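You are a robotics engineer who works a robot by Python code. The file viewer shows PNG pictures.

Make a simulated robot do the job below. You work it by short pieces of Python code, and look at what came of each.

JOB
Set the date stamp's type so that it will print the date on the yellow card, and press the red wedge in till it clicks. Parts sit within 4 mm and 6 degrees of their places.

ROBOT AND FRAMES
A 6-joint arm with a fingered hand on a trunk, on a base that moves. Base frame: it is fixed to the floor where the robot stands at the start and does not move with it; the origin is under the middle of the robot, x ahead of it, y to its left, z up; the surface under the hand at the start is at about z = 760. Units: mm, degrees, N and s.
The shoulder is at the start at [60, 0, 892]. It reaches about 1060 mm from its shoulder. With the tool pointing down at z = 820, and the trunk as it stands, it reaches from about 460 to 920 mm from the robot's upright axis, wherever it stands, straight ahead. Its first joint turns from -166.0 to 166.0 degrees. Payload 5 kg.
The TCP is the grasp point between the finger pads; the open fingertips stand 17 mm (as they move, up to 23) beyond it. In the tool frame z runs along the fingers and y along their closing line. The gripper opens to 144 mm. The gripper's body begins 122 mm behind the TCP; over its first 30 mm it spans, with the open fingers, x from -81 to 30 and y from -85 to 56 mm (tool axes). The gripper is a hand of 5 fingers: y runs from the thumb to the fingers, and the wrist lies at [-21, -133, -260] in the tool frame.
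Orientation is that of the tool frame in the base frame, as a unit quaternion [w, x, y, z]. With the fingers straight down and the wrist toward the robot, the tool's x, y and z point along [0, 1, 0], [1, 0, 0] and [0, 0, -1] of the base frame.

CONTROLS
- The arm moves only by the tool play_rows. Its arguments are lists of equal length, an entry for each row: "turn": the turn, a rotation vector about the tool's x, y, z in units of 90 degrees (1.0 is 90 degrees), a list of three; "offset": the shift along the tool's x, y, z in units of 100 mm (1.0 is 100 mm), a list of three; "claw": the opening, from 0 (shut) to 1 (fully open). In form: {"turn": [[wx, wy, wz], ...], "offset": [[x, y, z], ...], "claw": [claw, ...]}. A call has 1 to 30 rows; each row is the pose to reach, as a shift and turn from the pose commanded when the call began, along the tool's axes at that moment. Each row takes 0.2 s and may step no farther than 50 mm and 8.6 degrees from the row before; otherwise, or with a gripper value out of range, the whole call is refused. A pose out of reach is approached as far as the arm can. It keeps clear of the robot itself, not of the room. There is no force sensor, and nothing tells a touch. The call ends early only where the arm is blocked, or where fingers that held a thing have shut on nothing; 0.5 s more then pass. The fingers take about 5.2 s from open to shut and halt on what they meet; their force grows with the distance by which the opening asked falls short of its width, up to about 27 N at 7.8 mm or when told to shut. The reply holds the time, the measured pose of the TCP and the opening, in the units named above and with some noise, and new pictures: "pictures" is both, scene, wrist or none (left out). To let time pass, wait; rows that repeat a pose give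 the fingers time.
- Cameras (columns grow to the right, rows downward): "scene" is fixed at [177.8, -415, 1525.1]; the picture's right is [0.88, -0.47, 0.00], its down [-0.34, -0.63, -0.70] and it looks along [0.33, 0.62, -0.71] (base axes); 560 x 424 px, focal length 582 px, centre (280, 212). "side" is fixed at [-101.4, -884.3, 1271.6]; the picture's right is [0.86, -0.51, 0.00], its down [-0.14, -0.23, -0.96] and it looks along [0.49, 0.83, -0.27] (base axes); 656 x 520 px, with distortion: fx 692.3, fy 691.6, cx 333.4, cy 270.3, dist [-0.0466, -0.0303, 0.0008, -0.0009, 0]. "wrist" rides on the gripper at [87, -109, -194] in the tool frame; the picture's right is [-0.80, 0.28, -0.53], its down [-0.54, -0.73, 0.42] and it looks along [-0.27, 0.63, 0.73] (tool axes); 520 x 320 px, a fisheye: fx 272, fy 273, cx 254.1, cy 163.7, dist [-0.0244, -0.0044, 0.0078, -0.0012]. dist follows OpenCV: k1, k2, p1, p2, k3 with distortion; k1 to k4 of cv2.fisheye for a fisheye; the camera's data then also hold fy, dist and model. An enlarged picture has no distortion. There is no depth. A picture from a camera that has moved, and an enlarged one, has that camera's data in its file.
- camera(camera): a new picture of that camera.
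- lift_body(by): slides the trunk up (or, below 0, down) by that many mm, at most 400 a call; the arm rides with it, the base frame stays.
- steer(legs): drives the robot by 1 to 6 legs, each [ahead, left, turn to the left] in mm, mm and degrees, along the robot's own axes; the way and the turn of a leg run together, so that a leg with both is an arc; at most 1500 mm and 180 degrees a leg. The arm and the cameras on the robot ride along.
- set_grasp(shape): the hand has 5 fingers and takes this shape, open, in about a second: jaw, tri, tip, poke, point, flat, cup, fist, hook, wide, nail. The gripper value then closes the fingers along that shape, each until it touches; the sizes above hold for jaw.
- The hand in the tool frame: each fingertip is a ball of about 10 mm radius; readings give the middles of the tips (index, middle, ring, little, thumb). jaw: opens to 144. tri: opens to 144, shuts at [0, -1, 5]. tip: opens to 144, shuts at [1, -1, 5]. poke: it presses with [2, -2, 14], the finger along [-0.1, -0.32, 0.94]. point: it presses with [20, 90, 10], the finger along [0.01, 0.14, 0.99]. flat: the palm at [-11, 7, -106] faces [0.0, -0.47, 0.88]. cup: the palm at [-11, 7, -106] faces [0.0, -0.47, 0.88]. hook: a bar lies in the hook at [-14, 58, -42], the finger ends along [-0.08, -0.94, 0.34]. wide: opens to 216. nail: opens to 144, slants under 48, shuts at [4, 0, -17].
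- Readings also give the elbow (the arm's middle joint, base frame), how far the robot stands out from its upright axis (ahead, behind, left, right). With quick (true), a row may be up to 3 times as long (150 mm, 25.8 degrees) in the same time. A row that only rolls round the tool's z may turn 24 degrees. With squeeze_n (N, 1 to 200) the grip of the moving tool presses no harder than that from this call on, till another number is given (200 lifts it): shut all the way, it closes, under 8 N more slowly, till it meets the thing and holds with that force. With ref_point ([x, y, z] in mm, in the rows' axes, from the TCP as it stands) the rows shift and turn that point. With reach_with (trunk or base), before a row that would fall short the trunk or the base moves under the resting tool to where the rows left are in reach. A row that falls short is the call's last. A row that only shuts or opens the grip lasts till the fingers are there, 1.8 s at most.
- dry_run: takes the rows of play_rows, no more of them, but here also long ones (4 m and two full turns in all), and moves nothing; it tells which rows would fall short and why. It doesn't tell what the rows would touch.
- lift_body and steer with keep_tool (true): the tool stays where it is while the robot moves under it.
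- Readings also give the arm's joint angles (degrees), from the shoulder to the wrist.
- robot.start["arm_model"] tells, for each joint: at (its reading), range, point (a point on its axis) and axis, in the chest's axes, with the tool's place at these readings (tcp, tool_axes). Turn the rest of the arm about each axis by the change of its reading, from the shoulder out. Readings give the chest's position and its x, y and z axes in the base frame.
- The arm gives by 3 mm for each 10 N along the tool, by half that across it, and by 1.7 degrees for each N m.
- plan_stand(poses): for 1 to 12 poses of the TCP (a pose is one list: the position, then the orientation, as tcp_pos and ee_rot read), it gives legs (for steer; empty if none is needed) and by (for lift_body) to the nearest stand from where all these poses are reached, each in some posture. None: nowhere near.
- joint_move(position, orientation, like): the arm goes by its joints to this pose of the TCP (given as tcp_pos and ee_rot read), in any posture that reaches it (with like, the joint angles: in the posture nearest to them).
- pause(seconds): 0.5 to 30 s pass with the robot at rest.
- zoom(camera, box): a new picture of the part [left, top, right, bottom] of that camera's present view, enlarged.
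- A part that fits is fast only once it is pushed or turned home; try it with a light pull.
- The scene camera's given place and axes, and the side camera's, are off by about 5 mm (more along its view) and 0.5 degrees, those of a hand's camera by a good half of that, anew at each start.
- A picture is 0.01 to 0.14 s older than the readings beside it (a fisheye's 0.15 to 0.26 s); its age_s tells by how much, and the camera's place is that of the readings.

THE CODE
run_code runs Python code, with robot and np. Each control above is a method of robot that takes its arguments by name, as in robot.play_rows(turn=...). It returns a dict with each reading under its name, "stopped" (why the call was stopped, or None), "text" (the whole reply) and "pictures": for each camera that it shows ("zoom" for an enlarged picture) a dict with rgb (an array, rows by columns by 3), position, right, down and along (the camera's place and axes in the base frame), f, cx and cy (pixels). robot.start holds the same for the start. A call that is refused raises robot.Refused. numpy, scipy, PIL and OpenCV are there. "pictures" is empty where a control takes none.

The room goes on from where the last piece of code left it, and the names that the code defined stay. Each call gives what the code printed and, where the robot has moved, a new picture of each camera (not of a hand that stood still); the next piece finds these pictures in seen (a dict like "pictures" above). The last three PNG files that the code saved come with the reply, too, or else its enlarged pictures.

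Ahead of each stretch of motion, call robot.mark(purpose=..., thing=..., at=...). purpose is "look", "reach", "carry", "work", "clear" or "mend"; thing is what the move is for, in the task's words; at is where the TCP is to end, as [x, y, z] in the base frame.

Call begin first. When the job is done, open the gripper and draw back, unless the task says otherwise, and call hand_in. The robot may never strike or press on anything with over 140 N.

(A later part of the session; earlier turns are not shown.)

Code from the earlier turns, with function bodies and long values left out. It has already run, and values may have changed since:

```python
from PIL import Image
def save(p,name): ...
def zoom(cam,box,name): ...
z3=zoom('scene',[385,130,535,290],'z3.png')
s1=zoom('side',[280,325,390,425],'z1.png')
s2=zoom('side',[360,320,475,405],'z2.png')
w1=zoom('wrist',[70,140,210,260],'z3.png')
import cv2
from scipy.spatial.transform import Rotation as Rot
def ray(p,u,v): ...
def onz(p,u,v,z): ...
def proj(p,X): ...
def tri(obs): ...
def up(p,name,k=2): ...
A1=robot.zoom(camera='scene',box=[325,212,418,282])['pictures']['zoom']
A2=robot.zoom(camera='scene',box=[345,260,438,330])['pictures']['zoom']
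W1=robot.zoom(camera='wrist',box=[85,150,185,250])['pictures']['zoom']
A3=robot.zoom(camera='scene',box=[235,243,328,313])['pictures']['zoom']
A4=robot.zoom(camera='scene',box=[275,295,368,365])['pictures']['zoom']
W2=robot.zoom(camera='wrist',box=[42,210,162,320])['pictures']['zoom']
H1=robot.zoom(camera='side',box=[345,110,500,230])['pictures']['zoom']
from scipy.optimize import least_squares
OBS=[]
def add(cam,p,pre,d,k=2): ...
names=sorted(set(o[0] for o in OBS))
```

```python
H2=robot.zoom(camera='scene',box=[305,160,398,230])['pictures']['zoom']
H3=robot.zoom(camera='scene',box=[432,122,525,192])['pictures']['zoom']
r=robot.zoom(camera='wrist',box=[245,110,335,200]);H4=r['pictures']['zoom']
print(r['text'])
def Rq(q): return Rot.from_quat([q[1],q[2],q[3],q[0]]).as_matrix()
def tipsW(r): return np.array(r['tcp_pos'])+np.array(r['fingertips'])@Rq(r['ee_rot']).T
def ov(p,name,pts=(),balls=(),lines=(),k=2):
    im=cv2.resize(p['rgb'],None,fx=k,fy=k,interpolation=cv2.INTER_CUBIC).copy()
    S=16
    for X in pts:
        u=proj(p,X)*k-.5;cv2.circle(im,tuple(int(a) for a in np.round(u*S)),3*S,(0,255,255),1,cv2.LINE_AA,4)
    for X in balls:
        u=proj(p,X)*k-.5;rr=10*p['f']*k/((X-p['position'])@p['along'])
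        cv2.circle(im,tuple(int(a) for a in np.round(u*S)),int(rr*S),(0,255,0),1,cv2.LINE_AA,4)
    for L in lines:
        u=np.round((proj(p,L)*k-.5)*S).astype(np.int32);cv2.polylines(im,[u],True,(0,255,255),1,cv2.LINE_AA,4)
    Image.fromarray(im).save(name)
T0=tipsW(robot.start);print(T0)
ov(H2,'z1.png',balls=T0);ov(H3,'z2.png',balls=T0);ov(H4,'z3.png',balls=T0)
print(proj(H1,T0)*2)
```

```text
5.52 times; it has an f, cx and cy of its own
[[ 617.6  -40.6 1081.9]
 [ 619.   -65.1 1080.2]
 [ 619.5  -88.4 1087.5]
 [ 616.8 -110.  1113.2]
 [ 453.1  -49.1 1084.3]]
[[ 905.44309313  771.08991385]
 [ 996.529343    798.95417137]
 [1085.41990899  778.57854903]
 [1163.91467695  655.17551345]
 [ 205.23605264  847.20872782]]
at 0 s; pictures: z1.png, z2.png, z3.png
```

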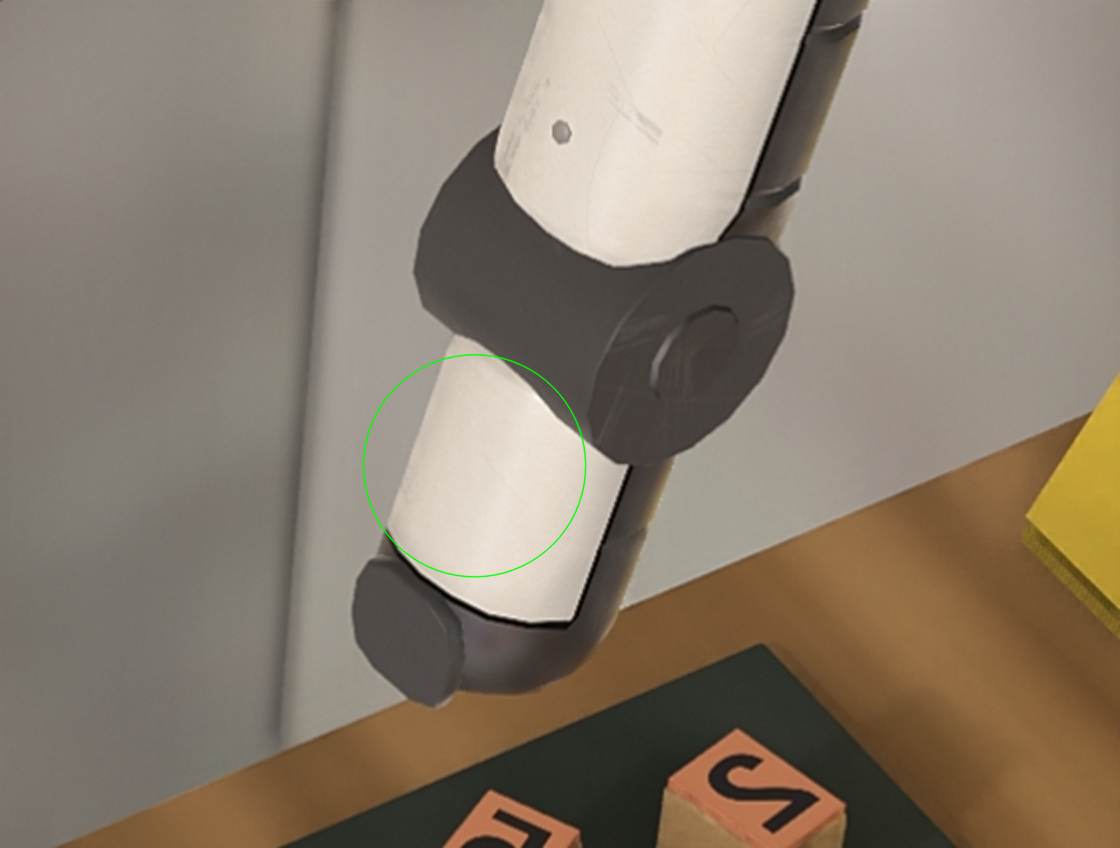

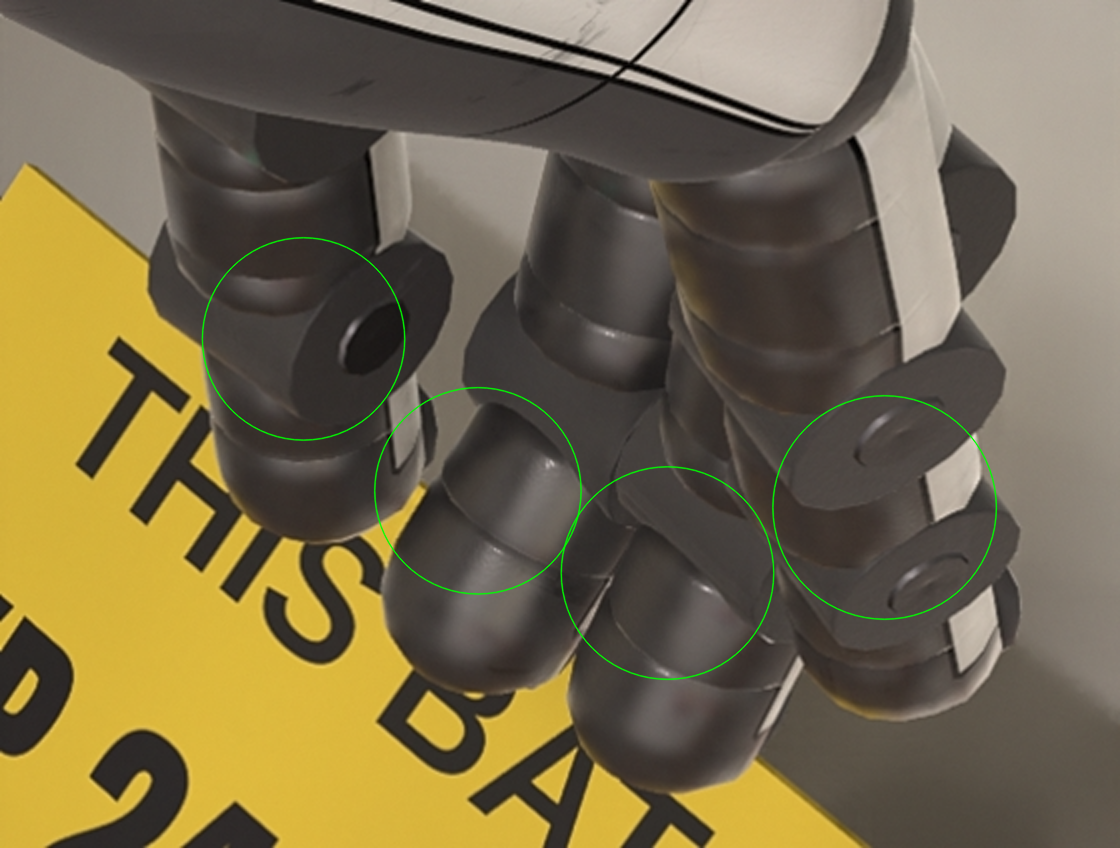

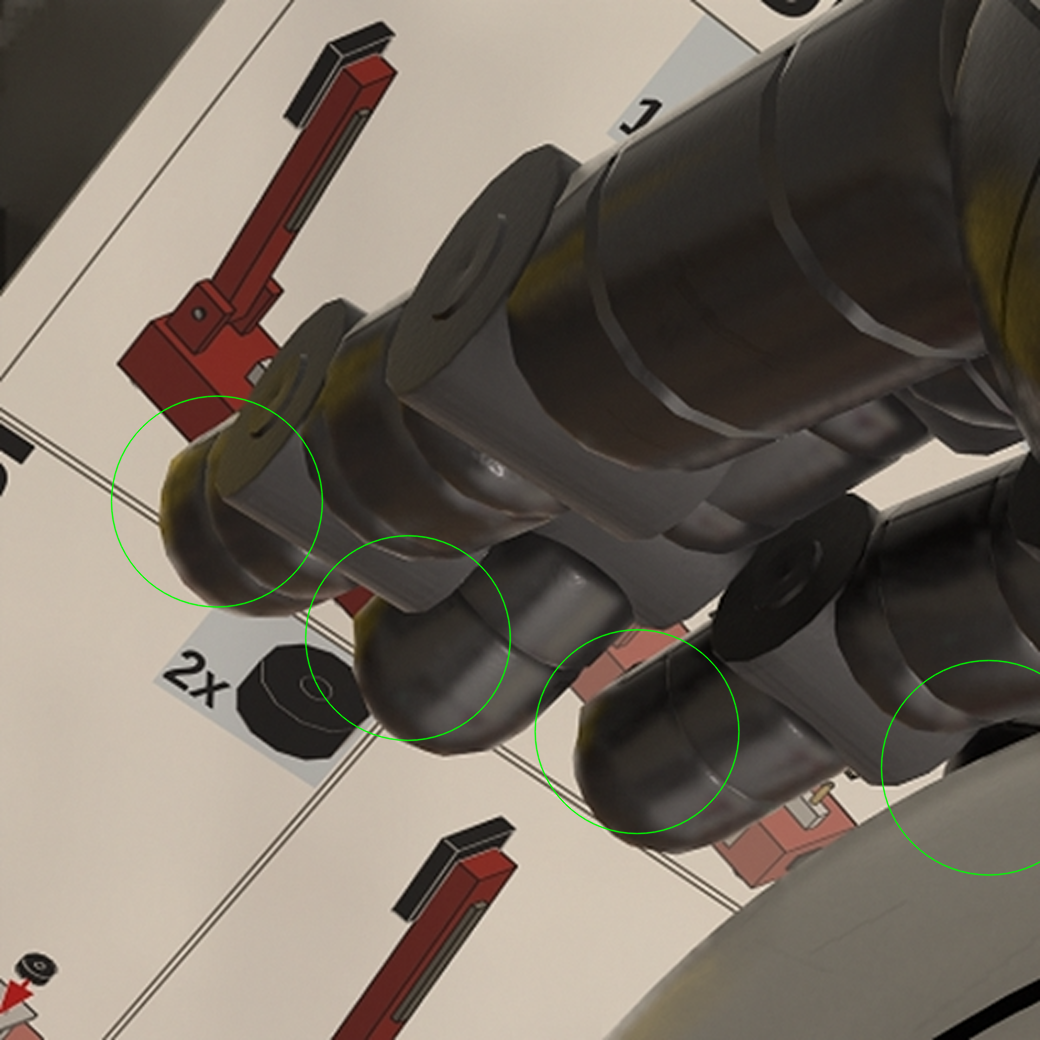

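```python
KN=[] # known 3D: cam,pic,X,u,v,sigma
def addk(cam,p,T,d,sig=0.6,k=2):
    for i,(u,v) in d.items(): KN.append((cam,p,T[i].copy(),u/k,v/k,sig))
addk('scene',H2,T0,{4:(499,574)})
addk('scene',H3,T0,{0:(318,440),1:(487,592),2:(673,688),3:(893,610)})
addk('wrist',H4,T0,{0:(264,513),1:(456,653),2:(675,753)})
addk('side',H1,T0,{4:(192,873),0:(884,790),1:(972,817),2:(1062,808),3:(1143,676)})
CAMS=['scene','side','wrist']
CP={c:np.zeros(6) for c in CAMS}
def corr(p,cam,c=None):
    c=CP[cam] if c is None else c
    M=np.stack([p['right'],p['down'],p['along']],1).astype(float)
    U,_,Vt=np.linalg.svd(M);M=U@Vt
    q=dict(p);q['position']=p['position']+M@c[:3]
    M2=M@Rot.from_rotvec(np.radians(c[3:])).as_matrix()
    q['right'],q['down'],q['along']=M2.T
    return q
def BA(level=(),verbose=True):
    names=sorted(set(o[0] for o in OBS));ix={n:i for i,n in enumerate(names)}
    X0=np.array([tri([(corr(o[2],o[1]),o[3],o[4]) for o in OBS if o[0]==n])[0] for n in names])
    pics={}
    for o in OBS: pics[id(o[2])]=(o[1],o[2])
    for o in KN: pics[id(o[1])]=(o[0],o[1])
    def f(x):
        cp={c:x[6*i:6*i+6] for i,c in enumerate(CAMS)};X=x[18:].reshape(-1,3)
        Q={k:corr(p,c,cp[c]) for k,(c,p) in pics.items()}
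        r=[]
        for n,c,p,u,v in OBS:
            q=Q[id(p)];P=X[ix[n]];d=(P-q['position'])@q['along']
            r+=list((proj(q,P)-(u,v))*d/q['f']/0.3)
        for c,p,P,u,v,s in KN:
            q=Q[id(p)];d=(P-q['position'])@q['along']
            r+=list((proj(q,P)-(u,v))*d/q['f']/s)
        for c in CAMS:
            s=0.6 if c=='wrist' else 1
            r+=list(cp[c]/(np.array([4,4,7,.45,.45,.45])*s))
        for g in level:
            z=X[[ix[n] for n in g if n in ix],2];r+=list((z-z.mean())/0.3)
        return np.array(r)
    x0=np.r_[np.concatenate([CP[c] for c in CAMS]),X0.ravel()]
    s=least_squares(f,x0,loss='soft_l1',f_scale=2)
    for i,c in enumerate(CAMS): CP[c]=s.x[6*i:6*i+6]
    X=s.x[18:].reshape(-1,3);r=f(s.x)
    C=np.linalg.inv(s.jac.T@s.jac)
    if verbose:
        print({c:CP[c].round(2) for c in CAMS});n=2*len(OBS)
        print('rms obs',(r[:n].std()*.3).round(2),'known',(r[n:n+2*len(KN)].reshape(-1,2)*np.array([k[5] for k in KN])[:,None]).round(1).tolist())
        print('sd pt',np.sqrt(np.diag(C))[18:21].round(2))
    return {n:X[i] for n,i in ix.items()}
LEV=[[a+b for a in ['5','2a','2b','MAR','APR','3','7','4'] for b in 'TRBL'],['CT','CR','CB','CL','IT','IL']]
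PT=BA(LEV)
for n in PT: print(n,PT[n].round(1))
```

```text
{'scene': array([-1.07, -2.44, -3.61,  0.62, -0.11, -0.02]), 'side': array([-0.71, -3.  , -3.59,  0.02,  0.2 ,  0.02]), 'wrist': array([-4.34, -2.29, -2.1 , -0.13,  0.07, -0.16])}
rms obs 0.2 known [[-0.3, -0.3], [-0.1, 0.5], [0.3, 0.4], [0.6, -0.9], [0.2, 0.5], [-0.6, 0.7], [-1.0, 0.2], [-0.2, -0.4], [-0.8, -0.9], [0.1, 0.1], [0.6, 0.3], [0.3, -1.7], [-0.2, 0.1]]
sd pt [1.08 1.14 1.07]
2aB [641.2 125.2 788.6]
2aL [635.5 145.7 788.4]
2aR [655.6 129.1 788.4]
2aT [650.4 149.3 788.5]
2bB [588.8  84.6 788.6]
2bL [570.7  96.2 788.4]
2bR [597.1  97.1 788.6]
2bT [579.2 108.7 788.5]
3B [559.1  15.4 788.9]
3L [558.8  30.5 788.6]
3R [580.3  16.2 788.4]
3T [580.   31.3 788.5]
4B [568.1 -47.1 788.6]
4L [564.4 -32.5 788.4]
4R [589.  -41.6 788.3]
4T [585.2 -27.3 788.4]
5B [600.1 132.8 788.7]
5L [592.6 146.  788.4]
5R [618.7 143.  788.6]
5T [611.6 155.9 788.5]
7B [599.3  -7.4 788.8]
7L [594.2  13.3 788.5]
7R [614.   -3.1 788.4]
7T [609.1  16.8 788.6]
APRB [634.4  -9.8 788.7]
APRL [633.8  31.4 788.5]
APRR [655.9  -9.  788.5]
APRT [655.2  31.9 788.4]
CB [434.8 -46.  825.7]
CL [430.6 130.7 825.7]
CR [467.  -45.2 825.6]
CT [462.8 131.6 825.6]
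EXPB [439.9 -39.8 840.3]
EXPL [439.1   1.4 840. ]
EXPR [461.1 -38.8 839.7]
EXPT [460.2   2.5 839.5]
IF [458.2 125.8 814.2]
IL [435.8 124.6 825.8]
IT [457.9 124.8 826. ]
MARB [643.   57.9 788.7]
MARL [636.1  98.5 788.6]
MARR [664.2  62.1 788.4]
MART [657.  102.3 788.4]
WB [569.8  49.8 784.5]
WL [571.5  63.  784.8]
WR [592.   47.8 783.7]
WT [593.4  60.7 784.3]
b2a [641.1 125.3 762.7]
b3 [559.3  15.4 762.8]
b4 [568.2 -47.4 762.8]
baseL [412.8 146.8 767. ]
baseR [485.1 -60.6 766.3]
baseRb [484.8 -61.1 759.8]
matL [531.6 180.2 759.7]
matT [681.2 183.1 762.1]
at 0 s; pictures: none, as the robot has not moved
```

```python
def ortho(p,cam,xr,yr,z,s=5):
    q=corr(p,cam)
    xs=np.arange(xr[1],xr[0],-1/s)-.5/s;ys=np.arange(yr[1],yr[0],-1/s)-.5/s
    X,Y=np.meshgrid(xs,ys,indexing='ij');P=np.stack([X,Y,np.full_like(X,z)],-1)
    uv=(proj(q,P)-.5).astype(np.float32)
    return cv2.remap(p['rgb'],uv[...,0],uv[...,1],cv2.INTER_CUBIC)
Image.fromarray(ortho(w1,'wrist',(530,700),(-110,180),788.5,4)).save('z1.png')
PC={}
for a in ['5','2a','2b','MAR','APR','3','7','4','W','EXP','C']:
    T,R_,B,L=[PT[a+b] for b in 'TRBL']
    e1=((T-L)+(R_-B))/2;e2=((T-R_)+(L-B))/2
    a1=np.degrees(np.arctan2(e1[1],e1[0]));a2=np.degrees(np.arctan2(e2[1],e2[0]))
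    l1,l2=np.linalg.norm(e1),np.linalg.norm(e2)
    PC[a]=((T+R_+B+L)/4,(a1*l1**2+(a2-90)*l2**2)/(l1**2+l2**2),l1,l2)
    print(a,PC[a][0].round(1),round(l1,1),round(a1,1),round(l2,1),round(a2,1),round(PC[a][1],1))
Wz=robot.zoom(camera='wrist',box=[112,197,146,231])['pictures']['zoom'];up(Wz,'z2.png')
```

```text
5 [605.7 144.4 788.5] 21.3 28.1 15.0 119.4 28.5
2a [645.7 137.3 788.5] 15.2 14.2 21.0 104.9 14.7
2b [584.   96.6 788.5] 15.0 56.3 21.4 147.2 56.9
MAR [650.1  80.2 788.5] 21.4 10.7 41.0 100.0 10.1
APR [644.9  11.1 788.5] 21.5 1.7 41.0 90.9 1.1
3 [569.5  23.3 788.6] 21.2 2.2 15.1 91.1 1.9
7 [604.2   4.9 788.6] 15.3 14.6 20.9 103.8 14.1
4 [576.7 -37.1 788.4] 21.5 14.4 14.9 104.4 14.4
W [581.7  55.3 784.3] 22.1 -5.7 13.1 83.2 -6.0
EXP [450.1 -18.7 839.9] 21.2 2.9 41.3 91.2 1.6
C [448.8  42.8 825.6] 32.3 1.5 176.8 91.4 1.4
at 0 s; pictures: z1.png, z2.png
```

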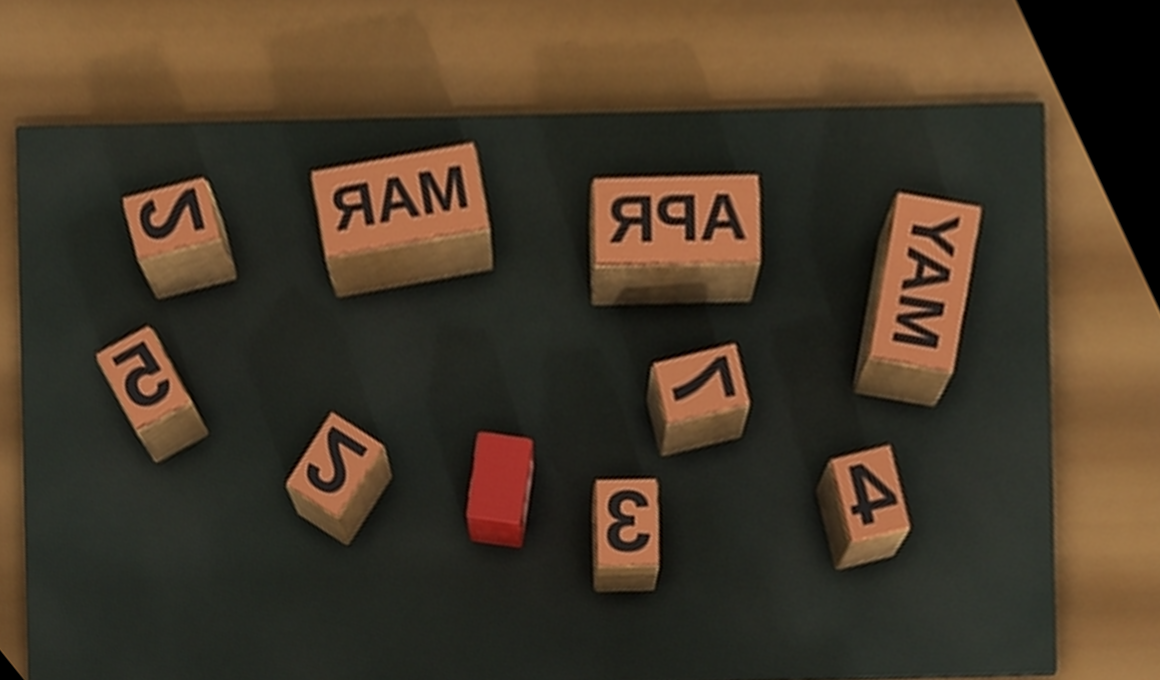

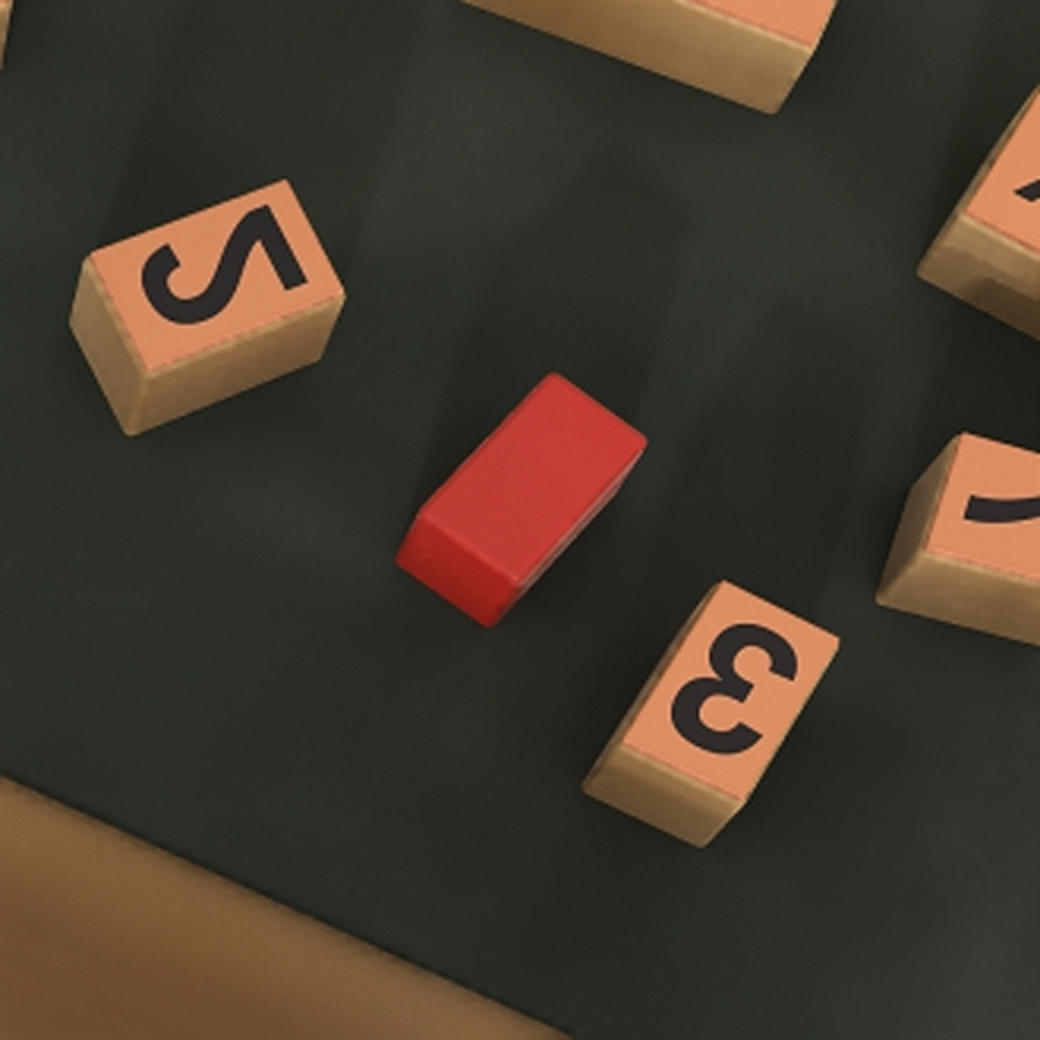

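```python
AM=robot.start['arm_model'];JI=[0,1,3,4,5,6]
def FK(q,chest=np.array([0.3,1.7,891.1]),allp=False):
    R=np.eye(3);t=np.zeros(3);pts=[]
    for i in JI:
        a=np.array(AM['axis'][i]);a=a/np.linalg.norm(a);p=np.array(AM['point'][i])
        pts.append(R@p+t+chest)
        Ri=Rot.from_rotvec(a*np.radians(q[i]-AM['at'][i])).as_matrix()
        t=t+R@(p-Ri@p);R=R@Ri
    out=(R@np.array(AM['tcp'])+t+chest,R@np.array(AM['tool_axes']).T)
    return out+(np.array(pts),) if allp else out
def Ry(psi):
    c,s=np.cos(np.radians(psi)),np.sin(np.radians(psi))
    return np.array([[-s,c,0],[c,s,0],[0,0,-1.]]).T
def IK(P,R,q0):
    def f(x):
        q=np.zeros(7);q[JI]=x;p,r=FK(q)
        return np.r_[p-P,300*Rot.from_matrix(r.T@R).as_rotvec()]
    s=least_squares(f,np.array(q0)[JI]);q=np.zeros(7);q[JI]=s.x
    return q,np.linalg.norm(s.fun)
P0=np.array(robot.start['tcp_pos'])
for nm,psi in [('2a',104.7),('2b',146.9),('7',-75.9)]:
    q=np.array(AM['at']);P1=PC[nm][0]
    print(nm)
    for t in np.linspace(0,1,21):
        q,e=IK(P0+(P1-P0)*t,Ry(psi*t),q)
        if round(t*20)%4==0: print(round(psi*t),q.round(0),round(e,1))
    print(FK(q,allp=True)[2].round(0))
def rows_to(P0,R0,poses):
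    return dict(offset=[list(R0.T@(P-P0)/100) for P,R,c in poses],turn=[list(Rot.from_matrix(R0.T@R).as_rotvec()/(np.pi/2)) for P,R,c in poses],claw=[float(c) for P,R,c in poses])
for nm,psi in [('2a',104.7),('2b',146.9),('7',-75.9)]:
    ps=[(P0+(PC[nm][0]-P0)*t,Ry(psi*t),1) for t in np.linspace(0.05,1,20)]
    print(robot.dry_run(**rows_to(P0,Ry(0),ps))['text'])
# card corners
cz=corr(z3,'scene');print([onz(cz,u,v,765).round(0) for u,v in [(110,193),(326,405)]])
cs=robot.zoom(camera='side',box=[405,255,535,375])['pictures']['zoom'];up(cs,'z1.png',1)
```

```text
2a
0 [ 12. -14.   0.  95. -13.  74. -34.] 0.0
21 [ 12. -10.   0.  99.   3.  70. -58.] 0.0
42 [ 11.  -1.   0.  99.  13.  73. -83.] 0.0
63 [   8.   10.    0.   95.   16.   79. -106.] 0.0
84 [   4.   22.    0.   86.   13.   87. -125.] 0.0
105 [  -1.   36.    0.   74.    6.   98. -143.] 0.0
[[6.000e+01 2.000e+00 7.200e+02]
 [6.000e+01 1.000e+00 8.910e+02]
 [3.010e+02 6.000e+00 1.153e+03]
 [4.380e+02 9.000e+00 1.144e+03]
 [7.000e+02 1.400e+01 1.049e+03]
 [6.890e+02 5.400e+01 9.930e+02]]
2b
0 [ 12. -14.   0.  95. -13.  74. -34.] 0.0
29 [ 16.  -9.   0.  99.   6.  77. -73.] 0.0
59 [  15.    1.    0.   96.   11.   88. -107.] 0.0
88 [  11.   14.    0.   90.    5.  102. -137.] 0.0
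118 [   4.   26.    0.   80.   -7.  115. -163.] 0.0
147 [  -4.   38.    0.   71.  -23.  126. -190.] 0.0
[[6.000e+01 2.000e+00 7.200e+02]
 [6.000e+01 1.000e+00 8.910e+02]
 [3.080e+02 1.700e+01 1.146e+03]
 [4.440e+02 2.500e+01 1.140e+03]
 [7.070e+02 4.200e+01 1.049e+03]
 [6.720e+02 6.500e+01 9.930e+02]]
7
0 [ 12. -14.   0.  95. -13.  74. -34.] 0.0
-15 [  4. -15.   0. 104. -25.  64.  -4.] 0.0
-30 [ -3. -12.   0. 110. -41.  62.  27.] 0.0
-46 [ -9.  -5.   0. 111. -54.  65.  53.] 0.0
-61 [-12.   5.   0. 110. -61.  72.  72.] 0.0
-76 [-15.  16.   0. 105. -63.  79.  87.] 0.0
[[6.000e+01 2.000e+00 7.200e+02]
 [6.000e+01 1.000e+00 8.910e+02]
 [1.890e+02 3.500e+01 1.221e+03]
 [3.180e+02 6.800e+01 1.189e+03]
 [5.510e+02 1.290e+02 1.049e+03]
 [5.610e+02 8.800e+01 9.930e+02]]
every row is in reach
fingertips at the last pose, as now bent (base frame): [[616.0, 213.0, 784.0], [640.0, 220.0, 783.0], [662.0, 227.0, 789.0], [684.0, 229.0, 815.0], [666.0, 56.0, 786.0]]
would fall short: row 18, 19, 20 (row 18: joint 6 at its end (1 is at the shoulder); short by 8.0 mm and 4.0 degrees; another posture of the arm reaches the last pose; with reach_with the robot looks for a place from which the rows are in reach)
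fingertips at the last pose, as now bent (base frame): [[511.0, 133.0, 784.0], [523.0, 154.0, 783.0], [535.0, 174.0, 789.0], [550.0, 191.0, 815.0], [653.0, 50.0, 786.0]]
every row is in reach
fingertips at the last pose, as now bent (base frame): [[632.0, -72.0, 784.0], [608.0, -79.0, 783.0], [586.0, -86.0, 789.0], [564.0, -88.0, 815.0], [583.0, 85.0, 786.0]]
[array([731., 184., 765.]), array([738., -35., 765.])]
at 0 s; pictures: scene, wrist, side, z1.png
```

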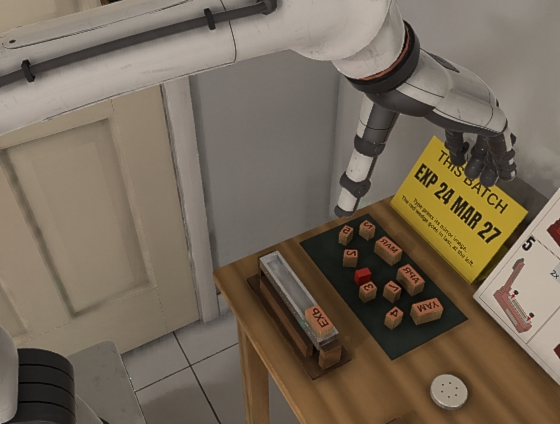

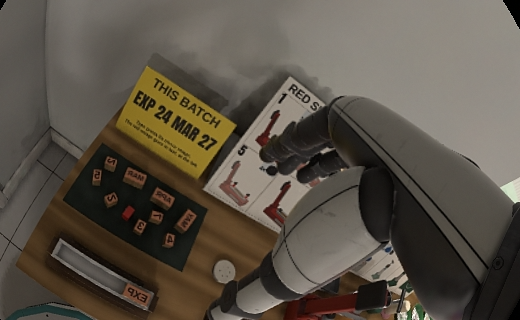

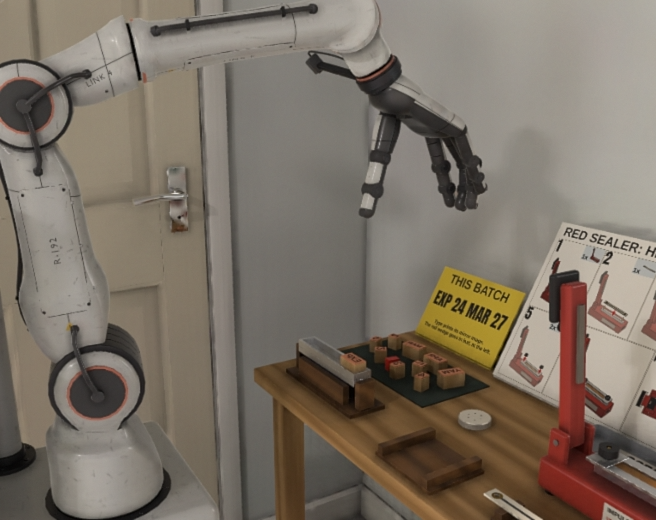

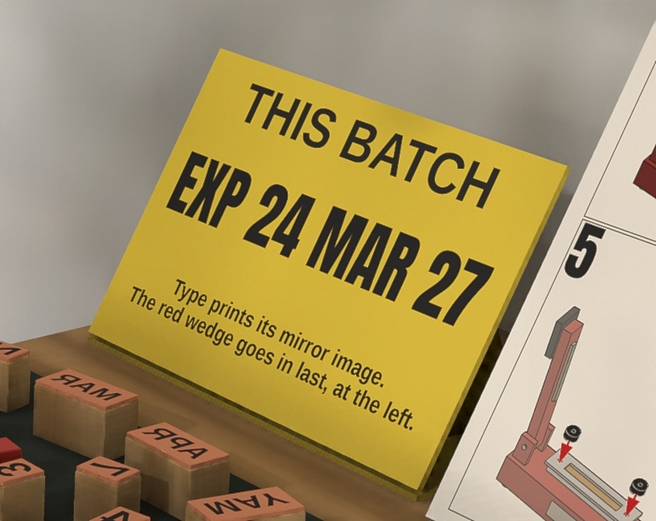

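```python
robot.mark(purpose='reach',thing='type 2',at=[645.7,137.3,788])
r=robot.set_grasp(shape='tip');print(r['text'])
H5=robot.zoom(camera='side',box=[345,110,500,230])['pictures']['zoom'];ov(corr(H5,'side'),'z1.png',balls=tipsW(r))
def Rt(psi,roll=0,pitch=0): return Ry(psi)@Rot.from_euler('y',roll,degrees=True).as_matrix()@Rot.from_euler('x',pitch,degrees=True).as_matrix()
for roll in [-30,-20,-10,0,10,20,30]:
    q=np.array(AM['at']);P1=PC['2b'][0]
    for t in np.linspace(0,1,21):
        q,e=IK(P0+(P1-P0)*t,Rt(146.9*t,roll*t),q)
    print(roll,q.round(0),round(e,1))
```

```text
t: 0.9
tcp_pos: [536.5, -49.4, 1087.2]
ee_rot: [0.001, 0.708, 0.706, -0.001]
gripper_width: 140.1
shape: tip
fingertips: [[1.2, 76.4, 5.9], [-13.0, -5.5, -60.5], [-36.9, -11.6, -76.5], [-52.1, -12.8, -79.3], [0.3, -83.5, 2.7]]
joint angles: [11.7, -14.3, 0.0, 95.2, -12.8, 74.0, -33.6]
elbow: [13.3, 12.2, 1244.1]
trunk travel left (down, up): [-301.0, 289.0]
robot x, y, heading: [0.0, 2.8, -0.3]
stands out: [626.0, 319.0, 319.0, 319.0]
chest position: [0.2, 1.7, 891.2]
chest axes: [[1.0, 0.0, -0.0004], [0.0, 1.0, -0.0003], [0.0004, 0.0003, 1.0]]
-30 [   7.   28.    0.   91.    4.  109. -209.] 0.0
-20 [   3.   30.    0.   85.   -4.  112. -201.] 0.0
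-10 [  -0.   33.    0.   79.  -13.  118. -194.] 0.0
0 [  -4.   38.    0.   71.  -23.  126. -190.] 0.0
10 [  -7.   44.    0.   63.  -35.  138. -189.] 0.0
20 [  -9.   50.    0.   54.  -53.  155. -195.] 0.0
30 [ -12.   55.    0.   49.  -81.  180. -214.] 11.5
at 1 s; pictures: scene, wrist, side, z1.png
```

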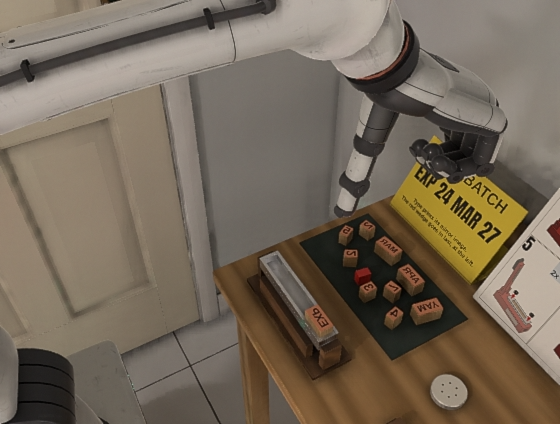

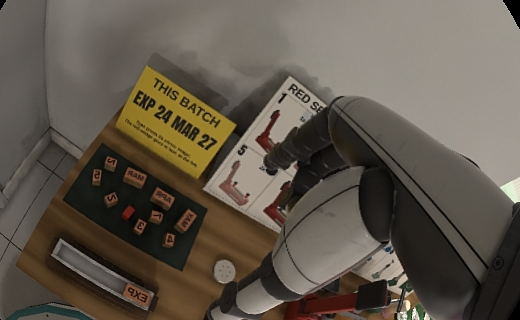

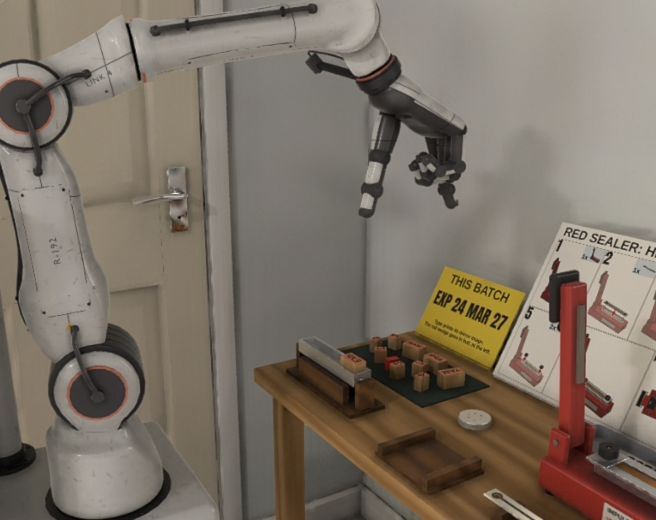

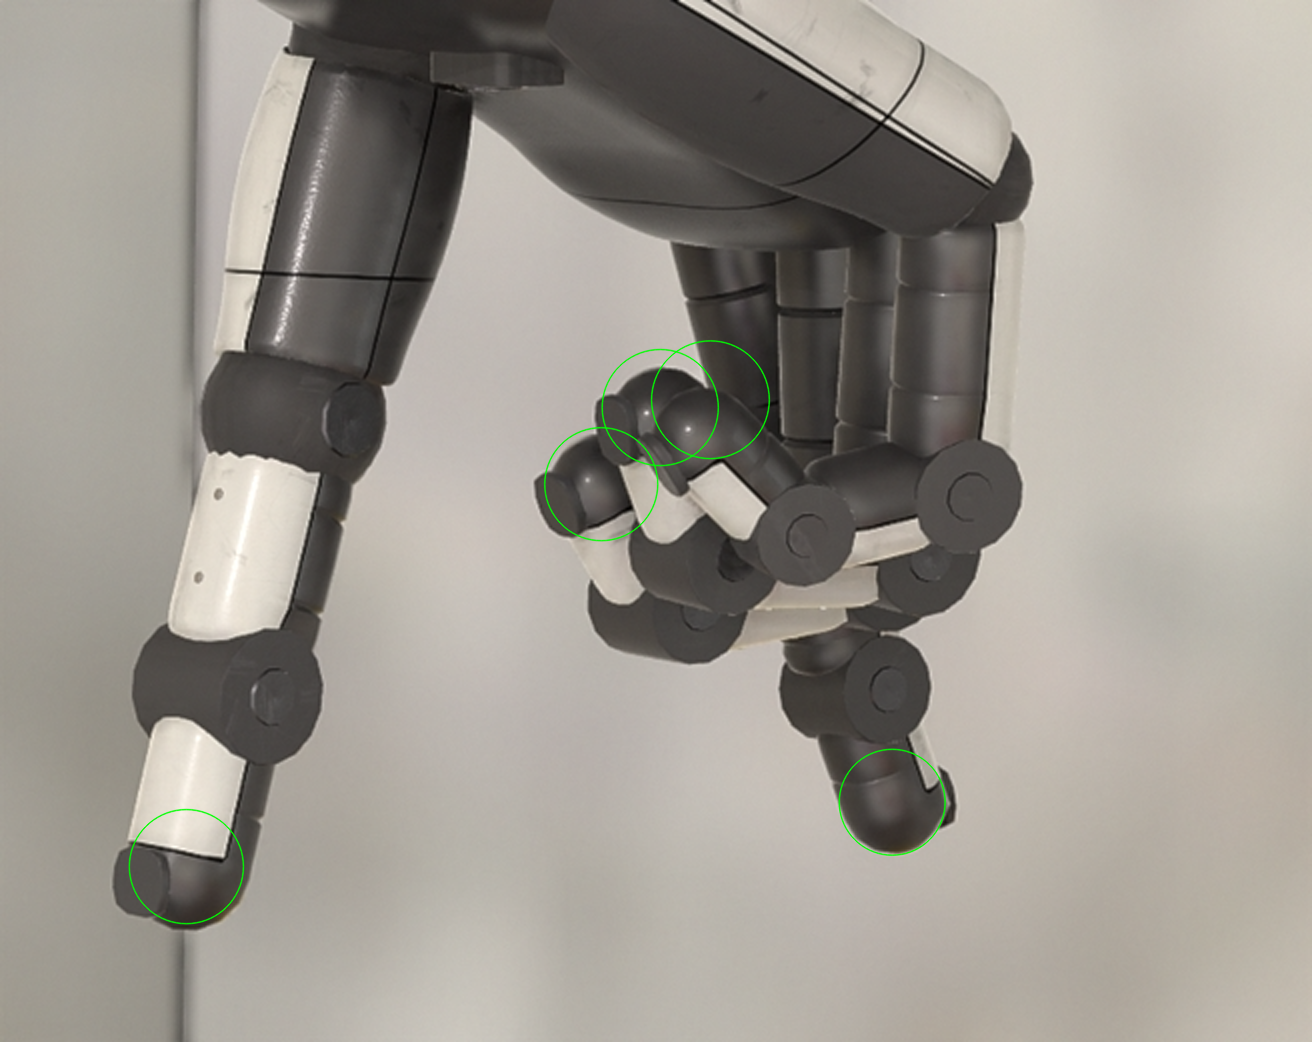

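```python
for dz in [-200,-100,0,100,200,280]:
  for pitch in [0]:
    q=np.array(AM['at']);P1=PC['2b'][0]-[0,0,dz]
    for t in np.linspace(0,1,21):
        q,e=IK(P0+(P1-P0)*t,Rt(146.9*t,0,pitch*t),q)
    print('A',dz,pitch,q.round(0),round(e,1))
for pitch in [-20,-10,10,20]:
    q=np.array(AM['at']);P1=PC['2b'][0]
    for t in np.linspace(0,1,21):
        q,e=IK(P0+(P1-P0)*t,Rt(146.9*t,0,pitch*t),q)
    print('A pitch',pitch,q.round(0),round(e,1))
for dz in [0,100,200,280]:
  for y in [10,84]:
    q=np.array(AM['at']);P1=np.array([449,y,842-dz])
    for t in np.linspace(0,1,21):
        q,e=IK(P0+(P1-P0)*t,Rt(-178.6*t),q)
    print('B',dz,y,q.round(0),round(e,1))
rng=np.random.default_rng(0)
for P,psi in [(PC['2b'][0],146.9),(np.array([449,10,842]),1.4)]:
  sol=set()
  for i in range(60):
    q0=np.array([0,30,0,80,*rng.uniform(-180,180,3)])
    q,e=IK(P,Rt(psi),q0)
    if e<.1: sol.add(tuple((((q+180)%360)-180).round(0).tolist()))
  print(psi,sol)
```

```text
A -200 0 [  -4.   32.    0.   53.  -65.  180. -225.] 21.4
A -100 0 [  -4.   35.    0.   61.  -37.  148. -200.] 0.0
A 0 0 [  -4.   38.    0.   71.  -23.  126. -190.] 0.0
A 100 0 [  -4.   44.    0.   76.  -15.  111. -185.] 0.0
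A 200 0 [  -4.   53.    0.   76.   -9.  100. -183.] 0.0
A 280 0 [  -4.   61.    0.   73.   -6.   93. -182.] 0.0
A pitch -20 [   0.   53.    0.   54.  -58.  180. -233.] 5.2
A pitch -10 [  -1.   46.    0.   62.  -32.  145. -203.] 0.0
A pitch 10 [  -6.   31.    0.   80.  -19.  111. -180.] 0.0
A pitch 20 [  -9.   24.    0.   88.  -18.   97. -170.] 0.0
B 0 10 [ -4.  15.   0.  98. -47. 132. 134.] 0.0
B 0 84 [-12.  16.   0.  96. -42. 132. 142.] 0.0
B 100 10 [ -4.  21.   0. 104. -35. 112. 145.] 0.0
B 100 84 [-12.  23.   0. 102. -31. 112. 152.] 0.0
B 200 10 [ -4.  31.   0. 106. -28.  96. 153.] 0.0
B 200 84 [-12.  32.   0. 104. -23.  96. 158.] 0.0
B 280 10 [ -4.  40.   0. 105. -23.  85. 157.] 0.0
B 280 84 [-12.  41.   0. 103. -19.  86. 161.] 0.0
146.9 {(-4.0, 38.0, 0.0, 71.0, -114.0, -126.0, 80.0), (-4.0, 38.0, 0.0, 71.0, -23.0, 126.0, 170.0)}
1.4 {(4.0, -29.0, 0.0, 141.0, -4.0, 36.0, -18.0), (4.0, -29.0, 0.0, 141.0, -165.0, -36.0, -180.0)}
at 1 s; pictures: none, as the robot has not moved
```

```python
CY=1.4;CU=np.array([-np.sin(np.radians(CY)),np.cos(np.radians(CY)),0]);CN=np.array([np.cos(np.radians(CY)),np.sin(np.radians(CY)),0])
C0=np.array([448.8,42.8,0])
def ch(s,z,n=0): return C0+CU*s+CN*n+[0,0,z]
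print('EXP s,n',(PC['EXP'][0]-C0)@CU,(PC['EXP'][0]-C0)@CN)
Z=np.array([0,0,1.])
seq=[('2b',-33.1,-32.5,-178.6),('4',14.4,-16.5,1.4),('MAR',10.1,12.5,1.4),('2a',104.7,41.5,1.4),('7',-75.9,57.5,1.4),('W',-6,74,1.4)]
for nm,a,s,b in seq:
    g=PC[nm][0]
    ps=[(g+Z*80,Ry(a),.2),(g,Ry(a),.2),(g+Z*90,Ry(a),.2),((g+ch(s,790))/2+Z*100,Ry((a+b)/2),.2),(ch(s,880),Ry(b),.2),(ch(s,834),Ry(b),.2)]
    print(nm,robot.dry_run(**rows_to(P0,Ry(0),ps))['text'].split('\n')[0])
```

```text
EXP s,n -61.48630686408976 -0.231811446299869
2b every row is in reach
4 would fall short: row 5, 6 (row 5: the arm would meet the robot's body; short by 19.0 mm and 2.0 degrees; the last pose is in reach with the trunk moved by 50.0 mm; with reach_with the robot looks for a place from which the rows are in reach)
MAR would fall short: row 5, 6 (row 5: the arm would meet the robot's body; short by 21.0 mm and 1.0 degrees; the last pose is in reach with the trunk moved by 50.0 mm; with reach_with the robot looks for a place from which the rows are in reach)
2a would fall short: row 5, 6 (row 5: the arm would meet the robot's body; short by 16.0 mm and 8.0 degrees; the last pose is in reach with the trunk moved by 50.0 mm; with reach_with the robot looks for a place from which the rows are in reach)
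7 would fall short: row 5 (row 5: the arm would meet the robot's body; short by 17.0 mm and 7.0 degrees; another posture of the arm reaches the last pose; with reach_with the robot looks for a place from which the rows are in reach)
W would fall short: row 5 (row 5: the arm would meet the robot's body; short by 13.0 mm and 1.0 degrees; another posture of the arm reaches the last pose; with reach_with the robot looks for a place from which the rows are in reach)
at 1 s; pictures: scene, wrist, side
```

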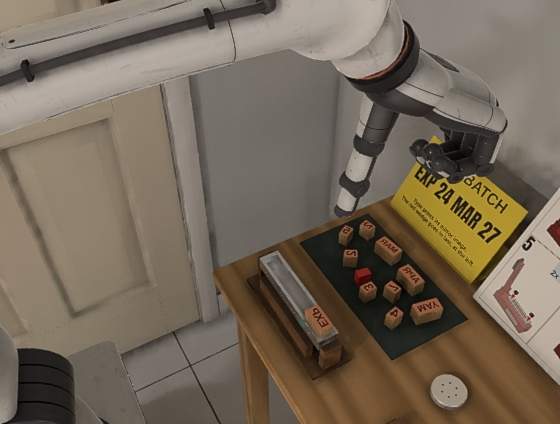

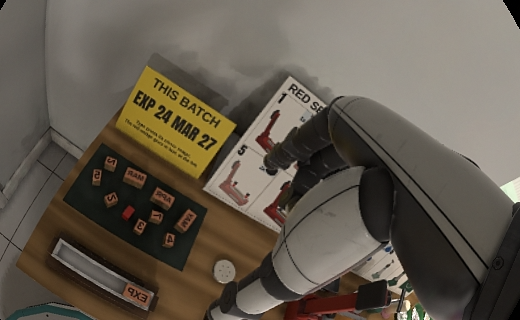

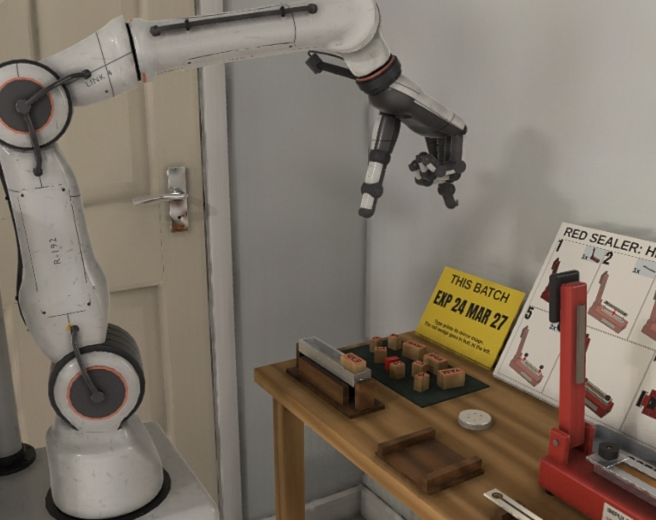

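```python
for d in [np.array([0,0,-50.]),np.array([0,0,-80.]),np.array([0,0,50.]),np.array([40.,0,0]),np.array([60.,0,0]),np.array([80.,0,0])]:
  print(d)
  for nm,a,s,b in seq:
    g=PC[nm][0]
    ps=[(g+Z*80,Ry(a),.2),(g,Ry(a),.2),(g+Z*90,Ry(a),.2),((g+ch(s,790))/2+Z*100,Ry((a+b)/2),.2),(ch(s,890),Ry(b),.2),(ch(s,834),Ry(b),.2)]
    ps=[(P+d,R,c) for P,R,c in ps]
    print('  ',nm,robot.dry_run(**rows_to(P0,Ry(0),ps))['text'].split('\n')[0][:130])
d=np.array([60.,0,0])
for P1,psi in [(ch(-32,840),1.4),(ch(-32,840),-178.6),(ch(-32,890),-178.6),(PC['2a'][0],104.7)]:
    q=np.array(AM['at'])
    for t in np.linspace(0,1,21): q,e=IK(P0+(P1+d-P0)*t,Rt(psi*t),q)
    print(psi,q.round(0),round(e,1))
```

```text
[  0.   0. -50.]
   2b every row is in reach
   4 would fall short: row 5 (row 5: the arm would meet the robot's body; short by 10.0 mm and 1.0 degrees; another posture of the arm 
   MAR would fall short: row 5, 6 (row 5: the arm would meet the robot's body; short by 12.0 mm and 0.0 degrees; another posture of the a
   2a would fall short: row 5 (row 5: the arm would meet the robot's body; short by 6.0 mm and 3.0 degrees; another posture of the arm r
   7 would fall short: row 5 (row 5: the arm would meet the robot's body; short by 5.0 mm and 2.0 degrees; another posture of the arm r
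   W every row is in reach
[  0.   0. -80.]
   2b every row is in reach
   4 would fall short: row 6 (row 6: joint 3 at its end (1 is at the shoulder); short by 28.0 mm and 0.0 degrees; no clear posture reac
   MAR would fall short: row 6 (row 6: joint 3 at its end (1 is at the shoulder); short by 26.0 mm and 0.0 degrees; no clear posture reac
   2a would fall short: row 6 (row 6: joint 3 at its end (1 is at the shoulder); short by 18.0 mm and 0.0 degrees; no clear posture reac
   7 would fall short: row 6 (row 6: joint 3 at its end (1 is at the shoulder); short by 8.0 mm and 0.0 degrees; the last pose is in re
   W every row is in reach
[ 0.  0. 50.]
   2b every row is in reach
   4 would fall short: row 5, 6 (row 5: the arm would meet the robot's body; short by 27.0 mm and 2.0 degrees; the last pose is in reac
   MAR would fall short: row 5, 6 (row 5: the arm would meet the robot's body; short by 29.0 mm and 1.0 degrees; the last pose is in reac
   2a would fall short: row 5, 6 (row 5: the arm would meet the robot's body; short by 21.0 mm and 10.0 degrees; the last pose is in rea
   7 would fall short: row 5, 6 (row 5: the arm would meet the robot's body; short by 23.0 mm and 10.0 degrees; the last pose is in rea
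   W would fall short: row 5, 6 (row 5: the arm would meet the robot's body; short by 20.0 mm and 1.0 degrees; the last pose is in reac
[40.  0.  0.]
   2b every row is in reach
   4 every row is in reach
   MAR every row is in reach
   2a every row is in reach
   7 every row is in reach
   W every row is in reach
[60.  0.  0.]
   2b every row is in reach
   4 every row is in reach
   MAR every row is in reach
   2a every row is in reach
   7 every row is in reach
   W every row is in reach
[80.  0.  0.]
   2b every row is in reach
   4 every row is in reach
   MAR every row is in reach
   2a every row is in reach
   7 every row is in reach
   W every row is in reach
1.4 [  3. -18.   0. 133.  -3.  32. -16.] 0.0
-178.6 [ -3.  25.   0.  84. -51. 138. 129.] 0.0
-178.6 [ -3.  23.   0.  80. -62. 152. 118.] 0.0
104.7 [  -1.   49.    0.   54.    2.  107. -142.] 0.0
at 1 s; pictures: scene, wrist, side
```

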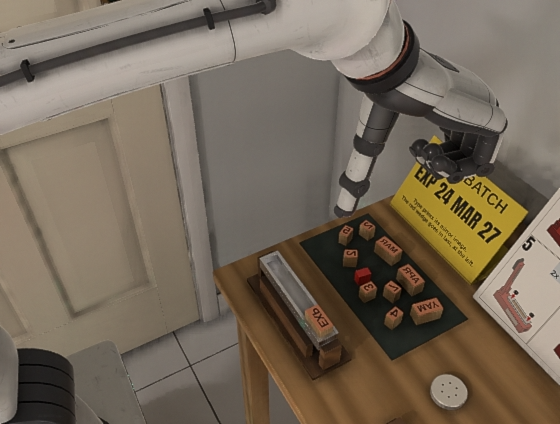

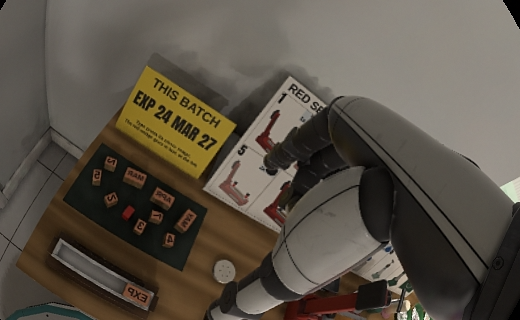

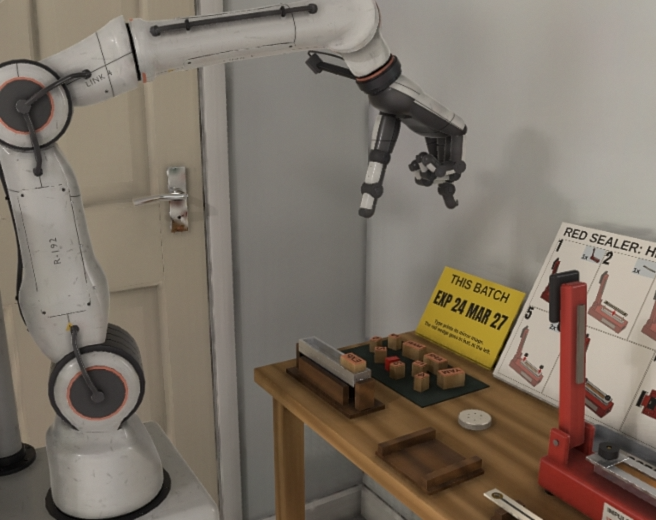

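```python
robot.mark(purpose='reach',thing='type 2',at=[486.5,-49.4,1087])
r=robot.steer(legs=[[-50,0,0]]);print(r['text'])
r2=robot.camera(camera='wrist');print(r2.keys(),r2['text'])
for i in range(3):
    p=robot.camera(camera='wrist')['pictures']['wrist'];print(p['position'],p['right'],p['along'])
```

```text
t: 1.9
tcp_pos: [487.3, -50.5, 1085.2]
ee_rot: [0.0, 0.707, 0.707, -0.001]
gripper_width: 140.1
shape: tip
fingertips: [[1.2, 76.4, 5.9], [-12.9, -6.3, -65.7], [-34.4, -10.2, -80.1], [-50.8, -11.0, -88.6], [0.3, -83.5, 2.7]]
joint angles: [11.7, -14.2, 0.0, 95.3, -12.7, 73.9, -33.7]
elbow: [-38.8, 9.4, 1243.3]
trunk travel left (down, up): [-301.0, 289.0]
robot x, y, heading: [-49.5, 1.4, -0.3]
stands out: [627.0, 319.0, 319.0, 319.0]
chest position: [-49.1, 1.5, 892.0]
chest axes: [[1.0, 0.0, -0.0009], [0.0, 1.0, -0.0003], [0.0009, 0.0003, 1.0]]
dict_keys(['stopped', 'text', 'taken', 'pictures']) taken
[ 377.4   39.  1278.9] [ 0.2852 -0.7959  0.5339] [ 0.626  -0.2671 -0.7326]
[ 377.4   39.  1278.9] [ 0.2852 -0.7959  0.5339] [ 0.626  -0.2671 -0.7326]
[ 377.4   39.  1278.9] [ 0.2852 -0.7959  0.5339] [ 0.626  -0.2671 -0.7326]
at 2 s; pictures: scene, wrist, side
```

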